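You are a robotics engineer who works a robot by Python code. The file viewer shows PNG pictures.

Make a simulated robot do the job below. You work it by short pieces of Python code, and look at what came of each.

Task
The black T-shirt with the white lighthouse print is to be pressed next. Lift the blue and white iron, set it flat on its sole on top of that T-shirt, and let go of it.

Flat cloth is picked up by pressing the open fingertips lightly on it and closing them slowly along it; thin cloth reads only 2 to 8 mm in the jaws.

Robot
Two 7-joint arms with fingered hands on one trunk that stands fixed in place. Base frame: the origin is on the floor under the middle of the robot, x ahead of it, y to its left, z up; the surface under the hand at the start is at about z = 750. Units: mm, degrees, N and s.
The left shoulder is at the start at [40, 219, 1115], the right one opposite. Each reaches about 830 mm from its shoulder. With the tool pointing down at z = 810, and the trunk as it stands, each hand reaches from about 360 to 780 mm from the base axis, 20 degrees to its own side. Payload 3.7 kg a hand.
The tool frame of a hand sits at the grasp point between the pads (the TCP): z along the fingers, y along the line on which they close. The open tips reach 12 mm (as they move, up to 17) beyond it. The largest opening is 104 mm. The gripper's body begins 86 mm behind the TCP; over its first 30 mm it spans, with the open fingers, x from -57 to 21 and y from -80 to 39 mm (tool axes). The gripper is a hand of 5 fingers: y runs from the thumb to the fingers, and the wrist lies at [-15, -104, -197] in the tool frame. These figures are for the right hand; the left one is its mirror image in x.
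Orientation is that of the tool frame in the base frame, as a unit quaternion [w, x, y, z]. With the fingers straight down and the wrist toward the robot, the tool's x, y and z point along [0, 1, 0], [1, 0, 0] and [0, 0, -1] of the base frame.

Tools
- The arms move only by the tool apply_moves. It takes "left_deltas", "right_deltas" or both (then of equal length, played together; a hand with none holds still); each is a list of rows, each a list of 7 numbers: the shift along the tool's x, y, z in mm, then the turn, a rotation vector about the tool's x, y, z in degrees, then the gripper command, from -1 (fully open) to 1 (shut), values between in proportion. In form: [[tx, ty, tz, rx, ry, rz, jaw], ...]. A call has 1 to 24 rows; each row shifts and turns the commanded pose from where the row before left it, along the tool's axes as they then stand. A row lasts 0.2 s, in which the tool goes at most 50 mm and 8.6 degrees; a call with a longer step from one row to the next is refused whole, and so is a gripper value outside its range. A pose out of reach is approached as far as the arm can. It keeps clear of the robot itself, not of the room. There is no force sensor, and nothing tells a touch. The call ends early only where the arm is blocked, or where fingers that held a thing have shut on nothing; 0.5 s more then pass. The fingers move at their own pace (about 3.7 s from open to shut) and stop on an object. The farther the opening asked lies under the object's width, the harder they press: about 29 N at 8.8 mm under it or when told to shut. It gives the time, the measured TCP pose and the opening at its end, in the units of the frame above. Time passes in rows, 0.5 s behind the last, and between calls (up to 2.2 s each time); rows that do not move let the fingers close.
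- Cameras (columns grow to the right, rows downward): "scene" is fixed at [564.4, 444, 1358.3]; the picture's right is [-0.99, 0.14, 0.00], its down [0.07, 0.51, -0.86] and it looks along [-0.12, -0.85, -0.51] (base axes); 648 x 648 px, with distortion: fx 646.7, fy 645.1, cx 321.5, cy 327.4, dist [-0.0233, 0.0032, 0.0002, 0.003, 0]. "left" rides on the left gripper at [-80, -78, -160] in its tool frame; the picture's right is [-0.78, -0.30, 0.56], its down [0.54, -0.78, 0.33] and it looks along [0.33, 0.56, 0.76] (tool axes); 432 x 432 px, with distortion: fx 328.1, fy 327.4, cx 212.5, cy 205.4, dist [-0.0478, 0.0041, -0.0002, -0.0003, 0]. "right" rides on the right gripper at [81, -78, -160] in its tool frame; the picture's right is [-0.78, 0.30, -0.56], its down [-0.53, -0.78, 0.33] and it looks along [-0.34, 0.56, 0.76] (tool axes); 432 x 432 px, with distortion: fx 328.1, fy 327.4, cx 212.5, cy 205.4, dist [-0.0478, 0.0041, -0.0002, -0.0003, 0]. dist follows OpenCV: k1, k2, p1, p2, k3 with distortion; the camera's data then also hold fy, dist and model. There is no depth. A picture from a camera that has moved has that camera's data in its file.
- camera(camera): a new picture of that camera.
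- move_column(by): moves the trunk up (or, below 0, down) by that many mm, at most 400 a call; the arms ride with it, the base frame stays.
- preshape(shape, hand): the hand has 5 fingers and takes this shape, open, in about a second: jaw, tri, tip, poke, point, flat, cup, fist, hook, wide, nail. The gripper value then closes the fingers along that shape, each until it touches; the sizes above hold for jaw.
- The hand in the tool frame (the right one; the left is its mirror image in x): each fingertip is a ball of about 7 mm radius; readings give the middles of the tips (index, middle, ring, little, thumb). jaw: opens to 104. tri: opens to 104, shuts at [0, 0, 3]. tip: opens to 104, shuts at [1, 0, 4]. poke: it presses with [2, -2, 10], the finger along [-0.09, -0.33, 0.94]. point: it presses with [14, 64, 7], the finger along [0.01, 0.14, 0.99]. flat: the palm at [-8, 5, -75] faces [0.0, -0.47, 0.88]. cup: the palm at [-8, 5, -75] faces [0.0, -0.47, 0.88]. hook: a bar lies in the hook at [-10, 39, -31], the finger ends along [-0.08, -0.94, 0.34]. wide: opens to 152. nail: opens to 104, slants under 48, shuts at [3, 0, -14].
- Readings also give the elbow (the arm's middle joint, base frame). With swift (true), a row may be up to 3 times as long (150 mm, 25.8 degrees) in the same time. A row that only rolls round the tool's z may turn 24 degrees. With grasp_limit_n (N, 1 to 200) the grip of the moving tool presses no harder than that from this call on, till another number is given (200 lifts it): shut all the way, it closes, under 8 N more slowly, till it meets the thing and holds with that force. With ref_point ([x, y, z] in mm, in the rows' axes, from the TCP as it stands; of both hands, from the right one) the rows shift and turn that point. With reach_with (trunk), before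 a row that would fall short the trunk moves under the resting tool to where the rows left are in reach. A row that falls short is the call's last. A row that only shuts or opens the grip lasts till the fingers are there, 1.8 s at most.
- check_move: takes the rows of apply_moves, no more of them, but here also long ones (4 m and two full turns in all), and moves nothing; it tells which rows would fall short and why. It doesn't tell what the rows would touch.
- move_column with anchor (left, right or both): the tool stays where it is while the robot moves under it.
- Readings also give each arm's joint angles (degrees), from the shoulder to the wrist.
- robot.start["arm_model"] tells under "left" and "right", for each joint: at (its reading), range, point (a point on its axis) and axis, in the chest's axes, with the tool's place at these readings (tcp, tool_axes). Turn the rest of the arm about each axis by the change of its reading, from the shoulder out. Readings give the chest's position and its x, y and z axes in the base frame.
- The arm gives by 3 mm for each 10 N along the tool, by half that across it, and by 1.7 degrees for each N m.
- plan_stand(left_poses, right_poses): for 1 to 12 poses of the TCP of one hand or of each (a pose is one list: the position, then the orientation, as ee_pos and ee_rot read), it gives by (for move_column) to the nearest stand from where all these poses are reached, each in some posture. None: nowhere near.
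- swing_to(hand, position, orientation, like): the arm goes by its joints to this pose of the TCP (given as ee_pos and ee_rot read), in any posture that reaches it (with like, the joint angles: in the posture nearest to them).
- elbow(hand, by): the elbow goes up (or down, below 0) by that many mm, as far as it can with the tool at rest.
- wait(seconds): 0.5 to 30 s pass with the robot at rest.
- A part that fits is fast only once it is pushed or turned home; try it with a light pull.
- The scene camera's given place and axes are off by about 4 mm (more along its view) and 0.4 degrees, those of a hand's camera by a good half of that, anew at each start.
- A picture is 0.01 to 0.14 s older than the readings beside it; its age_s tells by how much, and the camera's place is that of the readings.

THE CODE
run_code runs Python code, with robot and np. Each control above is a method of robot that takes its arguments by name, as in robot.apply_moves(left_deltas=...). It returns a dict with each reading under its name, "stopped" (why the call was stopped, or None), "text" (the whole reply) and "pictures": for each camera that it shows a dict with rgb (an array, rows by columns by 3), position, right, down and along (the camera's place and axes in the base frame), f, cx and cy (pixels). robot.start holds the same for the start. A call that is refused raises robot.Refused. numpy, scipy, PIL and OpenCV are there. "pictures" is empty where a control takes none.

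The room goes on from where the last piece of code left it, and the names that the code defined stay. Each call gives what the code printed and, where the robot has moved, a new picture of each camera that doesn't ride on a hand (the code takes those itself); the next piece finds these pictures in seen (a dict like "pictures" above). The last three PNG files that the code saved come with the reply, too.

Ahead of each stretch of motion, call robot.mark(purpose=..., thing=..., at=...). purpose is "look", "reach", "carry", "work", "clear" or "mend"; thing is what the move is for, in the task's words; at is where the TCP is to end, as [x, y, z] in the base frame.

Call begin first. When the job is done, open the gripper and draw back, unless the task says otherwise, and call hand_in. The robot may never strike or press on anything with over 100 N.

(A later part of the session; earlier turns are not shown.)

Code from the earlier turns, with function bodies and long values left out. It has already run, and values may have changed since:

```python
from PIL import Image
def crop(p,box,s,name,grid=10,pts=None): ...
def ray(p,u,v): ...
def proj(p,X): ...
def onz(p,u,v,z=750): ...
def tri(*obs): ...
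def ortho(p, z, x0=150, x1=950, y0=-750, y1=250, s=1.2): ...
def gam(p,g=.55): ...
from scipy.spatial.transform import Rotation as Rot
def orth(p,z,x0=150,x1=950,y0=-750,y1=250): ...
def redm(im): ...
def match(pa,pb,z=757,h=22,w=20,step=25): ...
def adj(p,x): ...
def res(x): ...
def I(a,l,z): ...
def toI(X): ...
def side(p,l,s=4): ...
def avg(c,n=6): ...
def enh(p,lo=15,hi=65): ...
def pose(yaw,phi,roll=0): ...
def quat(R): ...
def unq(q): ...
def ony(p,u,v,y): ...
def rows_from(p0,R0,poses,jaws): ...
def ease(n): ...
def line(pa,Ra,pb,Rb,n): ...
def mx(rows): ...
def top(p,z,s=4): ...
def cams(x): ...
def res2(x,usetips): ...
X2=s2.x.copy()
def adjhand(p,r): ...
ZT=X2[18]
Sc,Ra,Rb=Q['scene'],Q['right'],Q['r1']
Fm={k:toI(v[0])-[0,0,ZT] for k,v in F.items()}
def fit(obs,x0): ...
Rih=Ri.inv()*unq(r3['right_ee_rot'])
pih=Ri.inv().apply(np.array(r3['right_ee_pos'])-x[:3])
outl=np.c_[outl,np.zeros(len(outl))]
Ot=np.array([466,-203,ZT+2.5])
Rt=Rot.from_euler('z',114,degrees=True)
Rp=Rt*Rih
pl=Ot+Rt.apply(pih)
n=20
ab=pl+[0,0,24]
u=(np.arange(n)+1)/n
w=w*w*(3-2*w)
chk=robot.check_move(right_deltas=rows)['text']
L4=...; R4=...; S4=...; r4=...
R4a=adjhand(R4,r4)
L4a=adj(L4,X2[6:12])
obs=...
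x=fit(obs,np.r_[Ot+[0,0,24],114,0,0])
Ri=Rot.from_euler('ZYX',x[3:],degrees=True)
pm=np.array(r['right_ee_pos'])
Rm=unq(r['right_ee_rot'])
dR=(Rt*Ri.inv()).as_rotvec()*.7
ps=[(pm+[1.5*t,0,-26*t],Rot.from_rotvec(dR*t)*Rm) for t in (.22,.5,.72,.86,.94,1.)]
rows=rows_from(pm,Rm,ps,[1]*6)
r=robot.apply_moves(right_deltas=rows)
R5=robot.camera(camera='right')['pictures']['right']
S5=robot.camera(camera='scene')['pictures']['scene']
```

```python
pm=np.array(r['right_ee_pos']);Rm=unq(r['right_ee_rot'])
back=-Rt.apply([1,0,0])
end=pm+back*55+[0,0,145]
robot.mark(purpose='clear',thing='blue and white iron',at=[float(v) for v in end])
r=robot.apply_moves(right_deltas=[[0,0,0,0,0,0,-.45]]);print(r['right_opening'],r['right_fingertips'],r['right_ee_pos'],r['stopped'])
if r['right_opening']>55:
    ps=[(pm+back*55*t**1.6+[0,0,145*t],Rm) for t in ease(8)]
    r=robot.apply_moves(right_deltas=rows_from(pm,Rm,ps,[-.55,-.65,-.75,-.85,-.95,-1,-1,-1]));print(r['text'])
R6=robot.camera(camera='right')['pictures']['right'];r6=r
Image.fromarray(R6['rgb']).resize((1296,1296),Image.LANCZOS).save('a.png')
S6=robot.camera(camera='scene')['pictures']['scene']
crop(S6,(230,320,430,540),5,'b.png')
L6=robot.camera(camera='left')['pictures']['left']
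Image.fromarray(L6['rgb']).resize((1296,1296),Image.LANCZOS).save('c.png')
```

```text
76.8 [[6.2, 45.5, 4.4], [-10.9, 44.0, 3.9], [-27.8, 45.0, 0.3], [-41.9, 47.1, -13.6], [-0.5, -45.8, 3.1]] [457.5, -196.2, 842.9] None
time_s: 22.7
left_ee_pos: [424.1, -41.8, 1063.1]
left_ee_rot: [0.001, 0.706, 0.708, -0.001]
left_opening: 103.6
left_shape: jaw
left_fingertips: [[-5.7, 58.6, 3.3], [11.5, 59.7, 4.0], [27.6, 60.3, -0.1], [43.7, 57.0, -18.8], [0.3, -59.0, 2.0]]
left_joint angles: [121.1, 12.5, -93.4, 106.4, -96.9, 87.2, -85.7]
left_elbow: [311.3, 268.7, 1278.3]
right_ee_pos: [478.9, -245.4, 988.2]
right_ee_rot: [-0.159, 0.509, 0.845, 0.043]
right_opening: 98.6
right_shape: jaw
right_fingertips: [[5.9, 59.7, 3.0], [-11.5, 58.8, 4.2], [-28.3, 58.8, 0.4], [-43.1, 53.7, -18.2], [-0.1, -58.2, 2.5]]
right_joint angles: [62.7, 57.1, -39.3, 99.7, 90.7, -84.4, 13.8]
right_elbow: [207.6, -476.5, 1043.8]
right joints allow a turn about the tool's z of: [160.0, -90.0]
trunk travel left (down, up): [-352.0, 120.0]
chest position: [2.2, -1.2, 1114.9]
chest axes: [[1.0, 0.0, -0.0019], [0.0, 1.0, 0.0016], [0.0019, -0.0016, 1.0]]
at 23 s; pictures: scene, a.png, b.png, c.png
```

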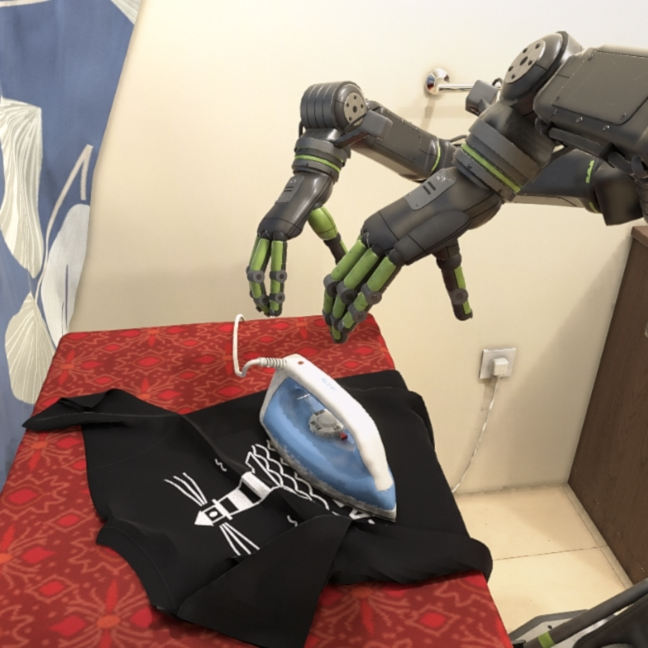

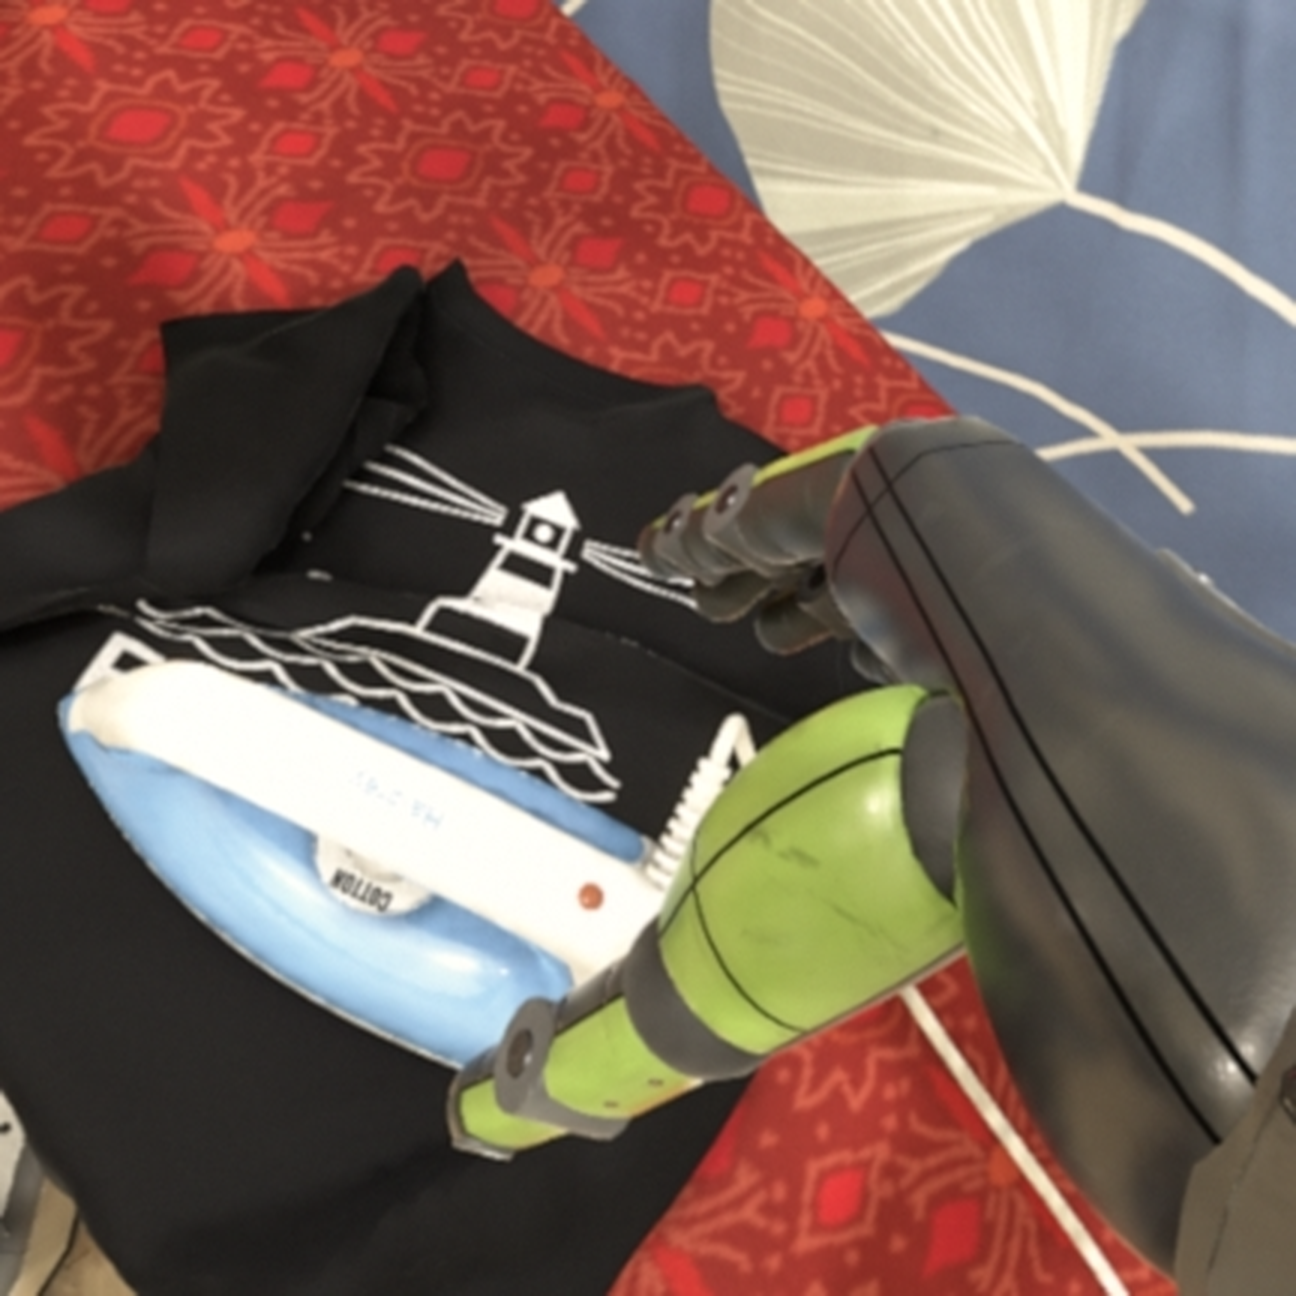

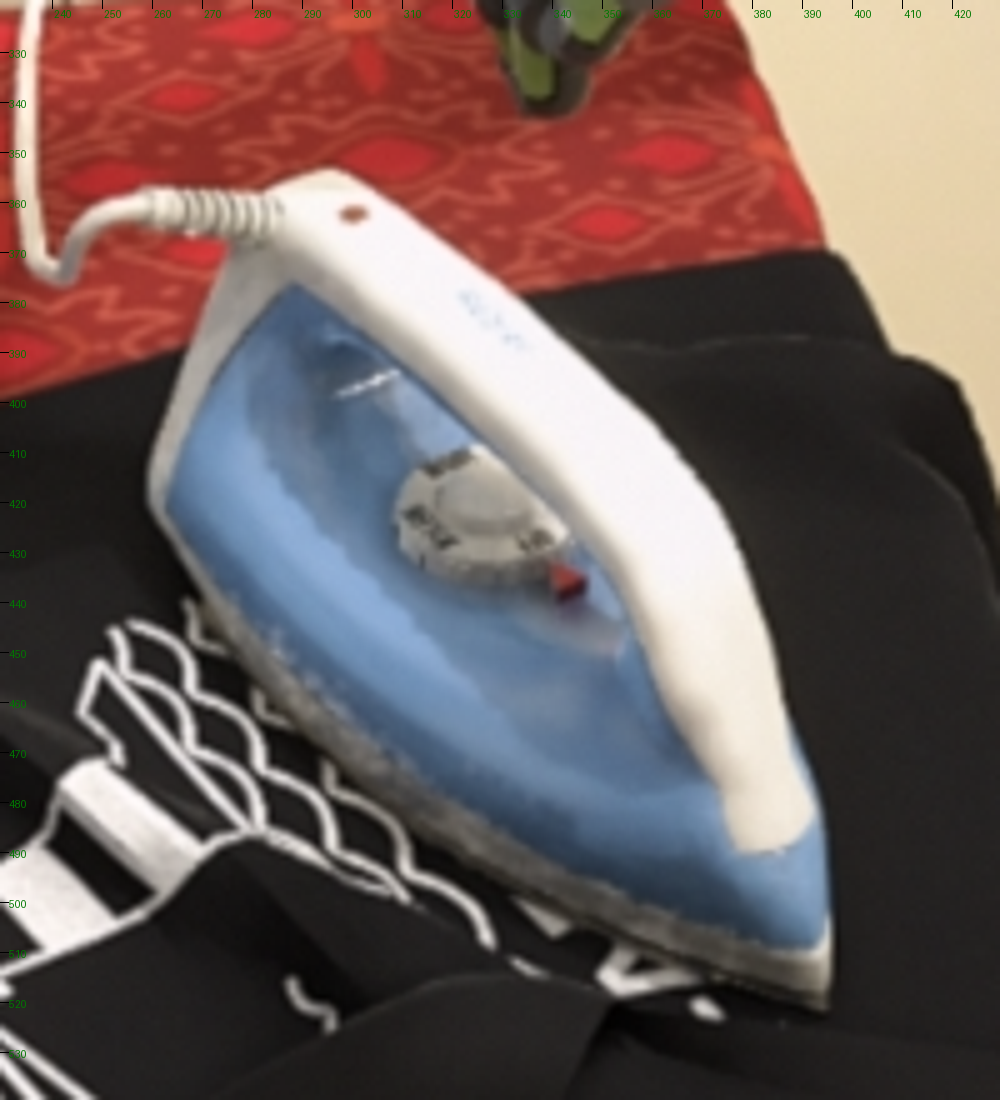

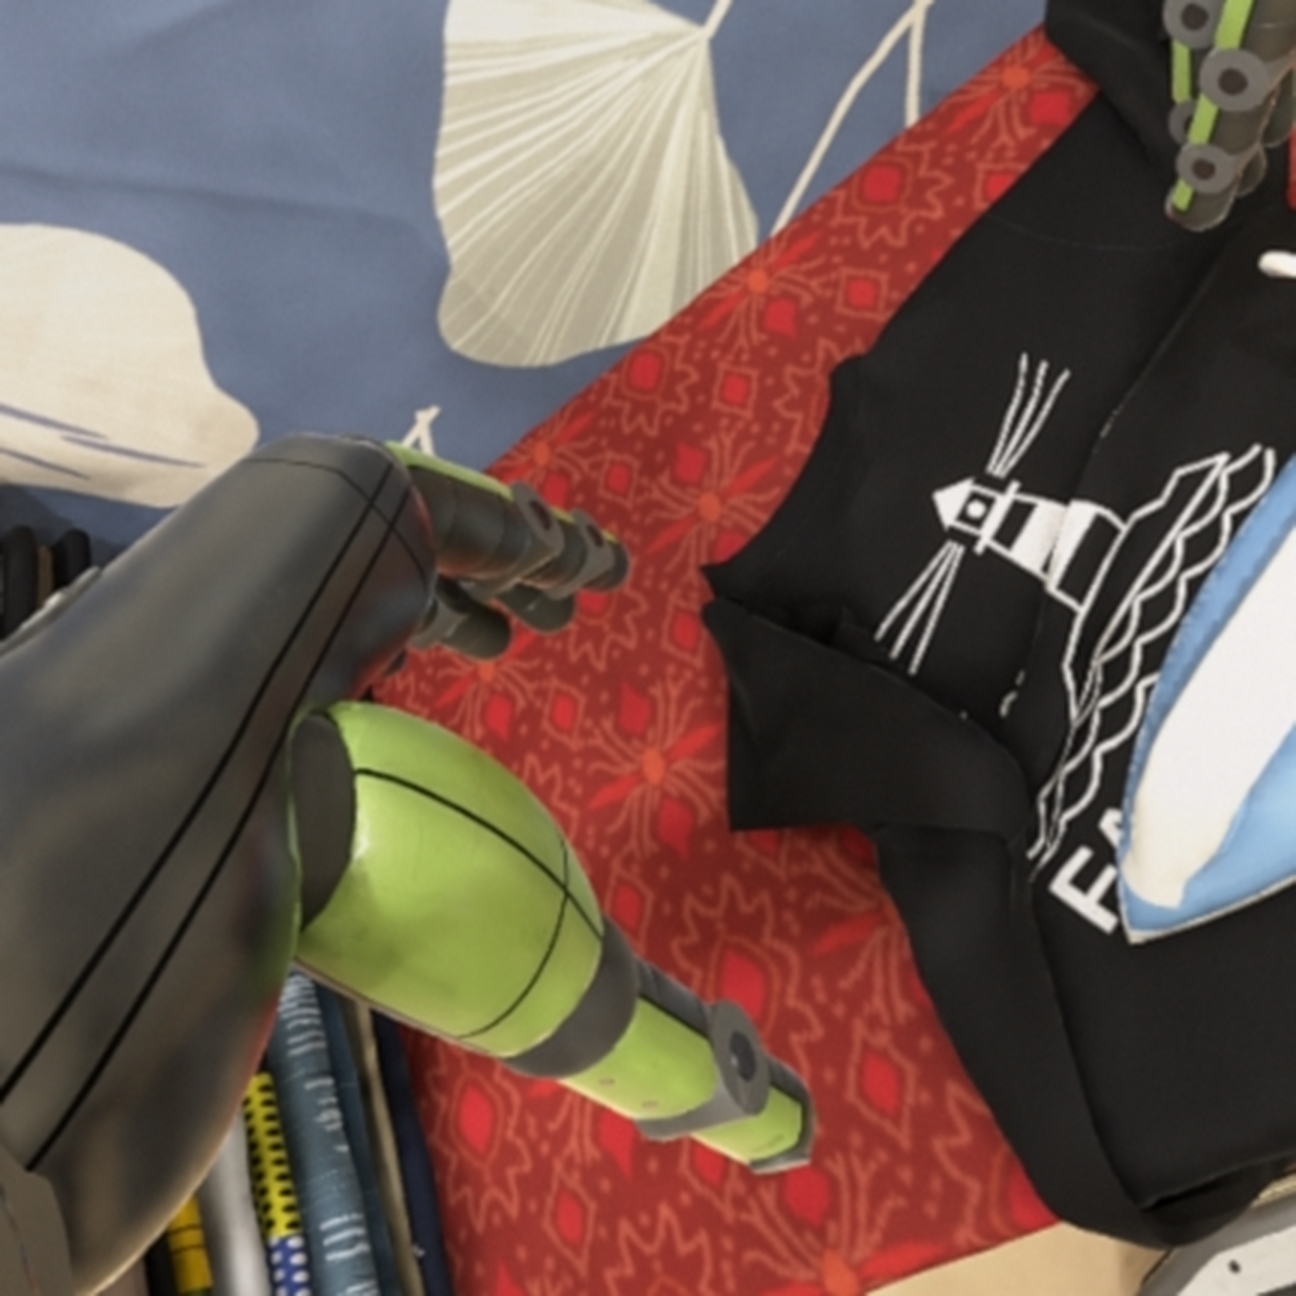

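```python
R6a=adjhand(R6,r6);L6a=adj(L6,X2[6:12]);Fm['bt2']=Fm['bt']*[1,-1,1]
obs=[(Sc,'ptr',(343.2,436)),(Sc,'lamp',(300.2,362.3)),(Sc,'tip',(395,521)),(Sc,'wn2',(377,489.5)),(Sc,'bc2',(262.5,420)),(Sc,'bt2',(288.5,376)),
(R6a,'lamp',(196.7,298.3)),(R6a,'wn',(24.5,244.3)),(L6a,'wn',(392.5,302))]
x=fit(obs,np.r_[Ot,114,0,0]);print(x,ZT)
```

```text
resid [ 0.2 -0.9 -0.1  0.6 -0.3  0.9  0.  -0.3  0.3  0.4 -0.2 -0.6 -0.4 -0.2 -0.1 -0.5  1.2 -0.6]
sd [1.42 1.27 0.9  0.48 0.49 1.17]
[ 466.63 -202.33  751.69  116.18   -0.63   -1.06] 749.3299026031857
at 23 s; pictures: none, as the robot has not moved
```

Request:
hand_in()

```text
Handed in.
```

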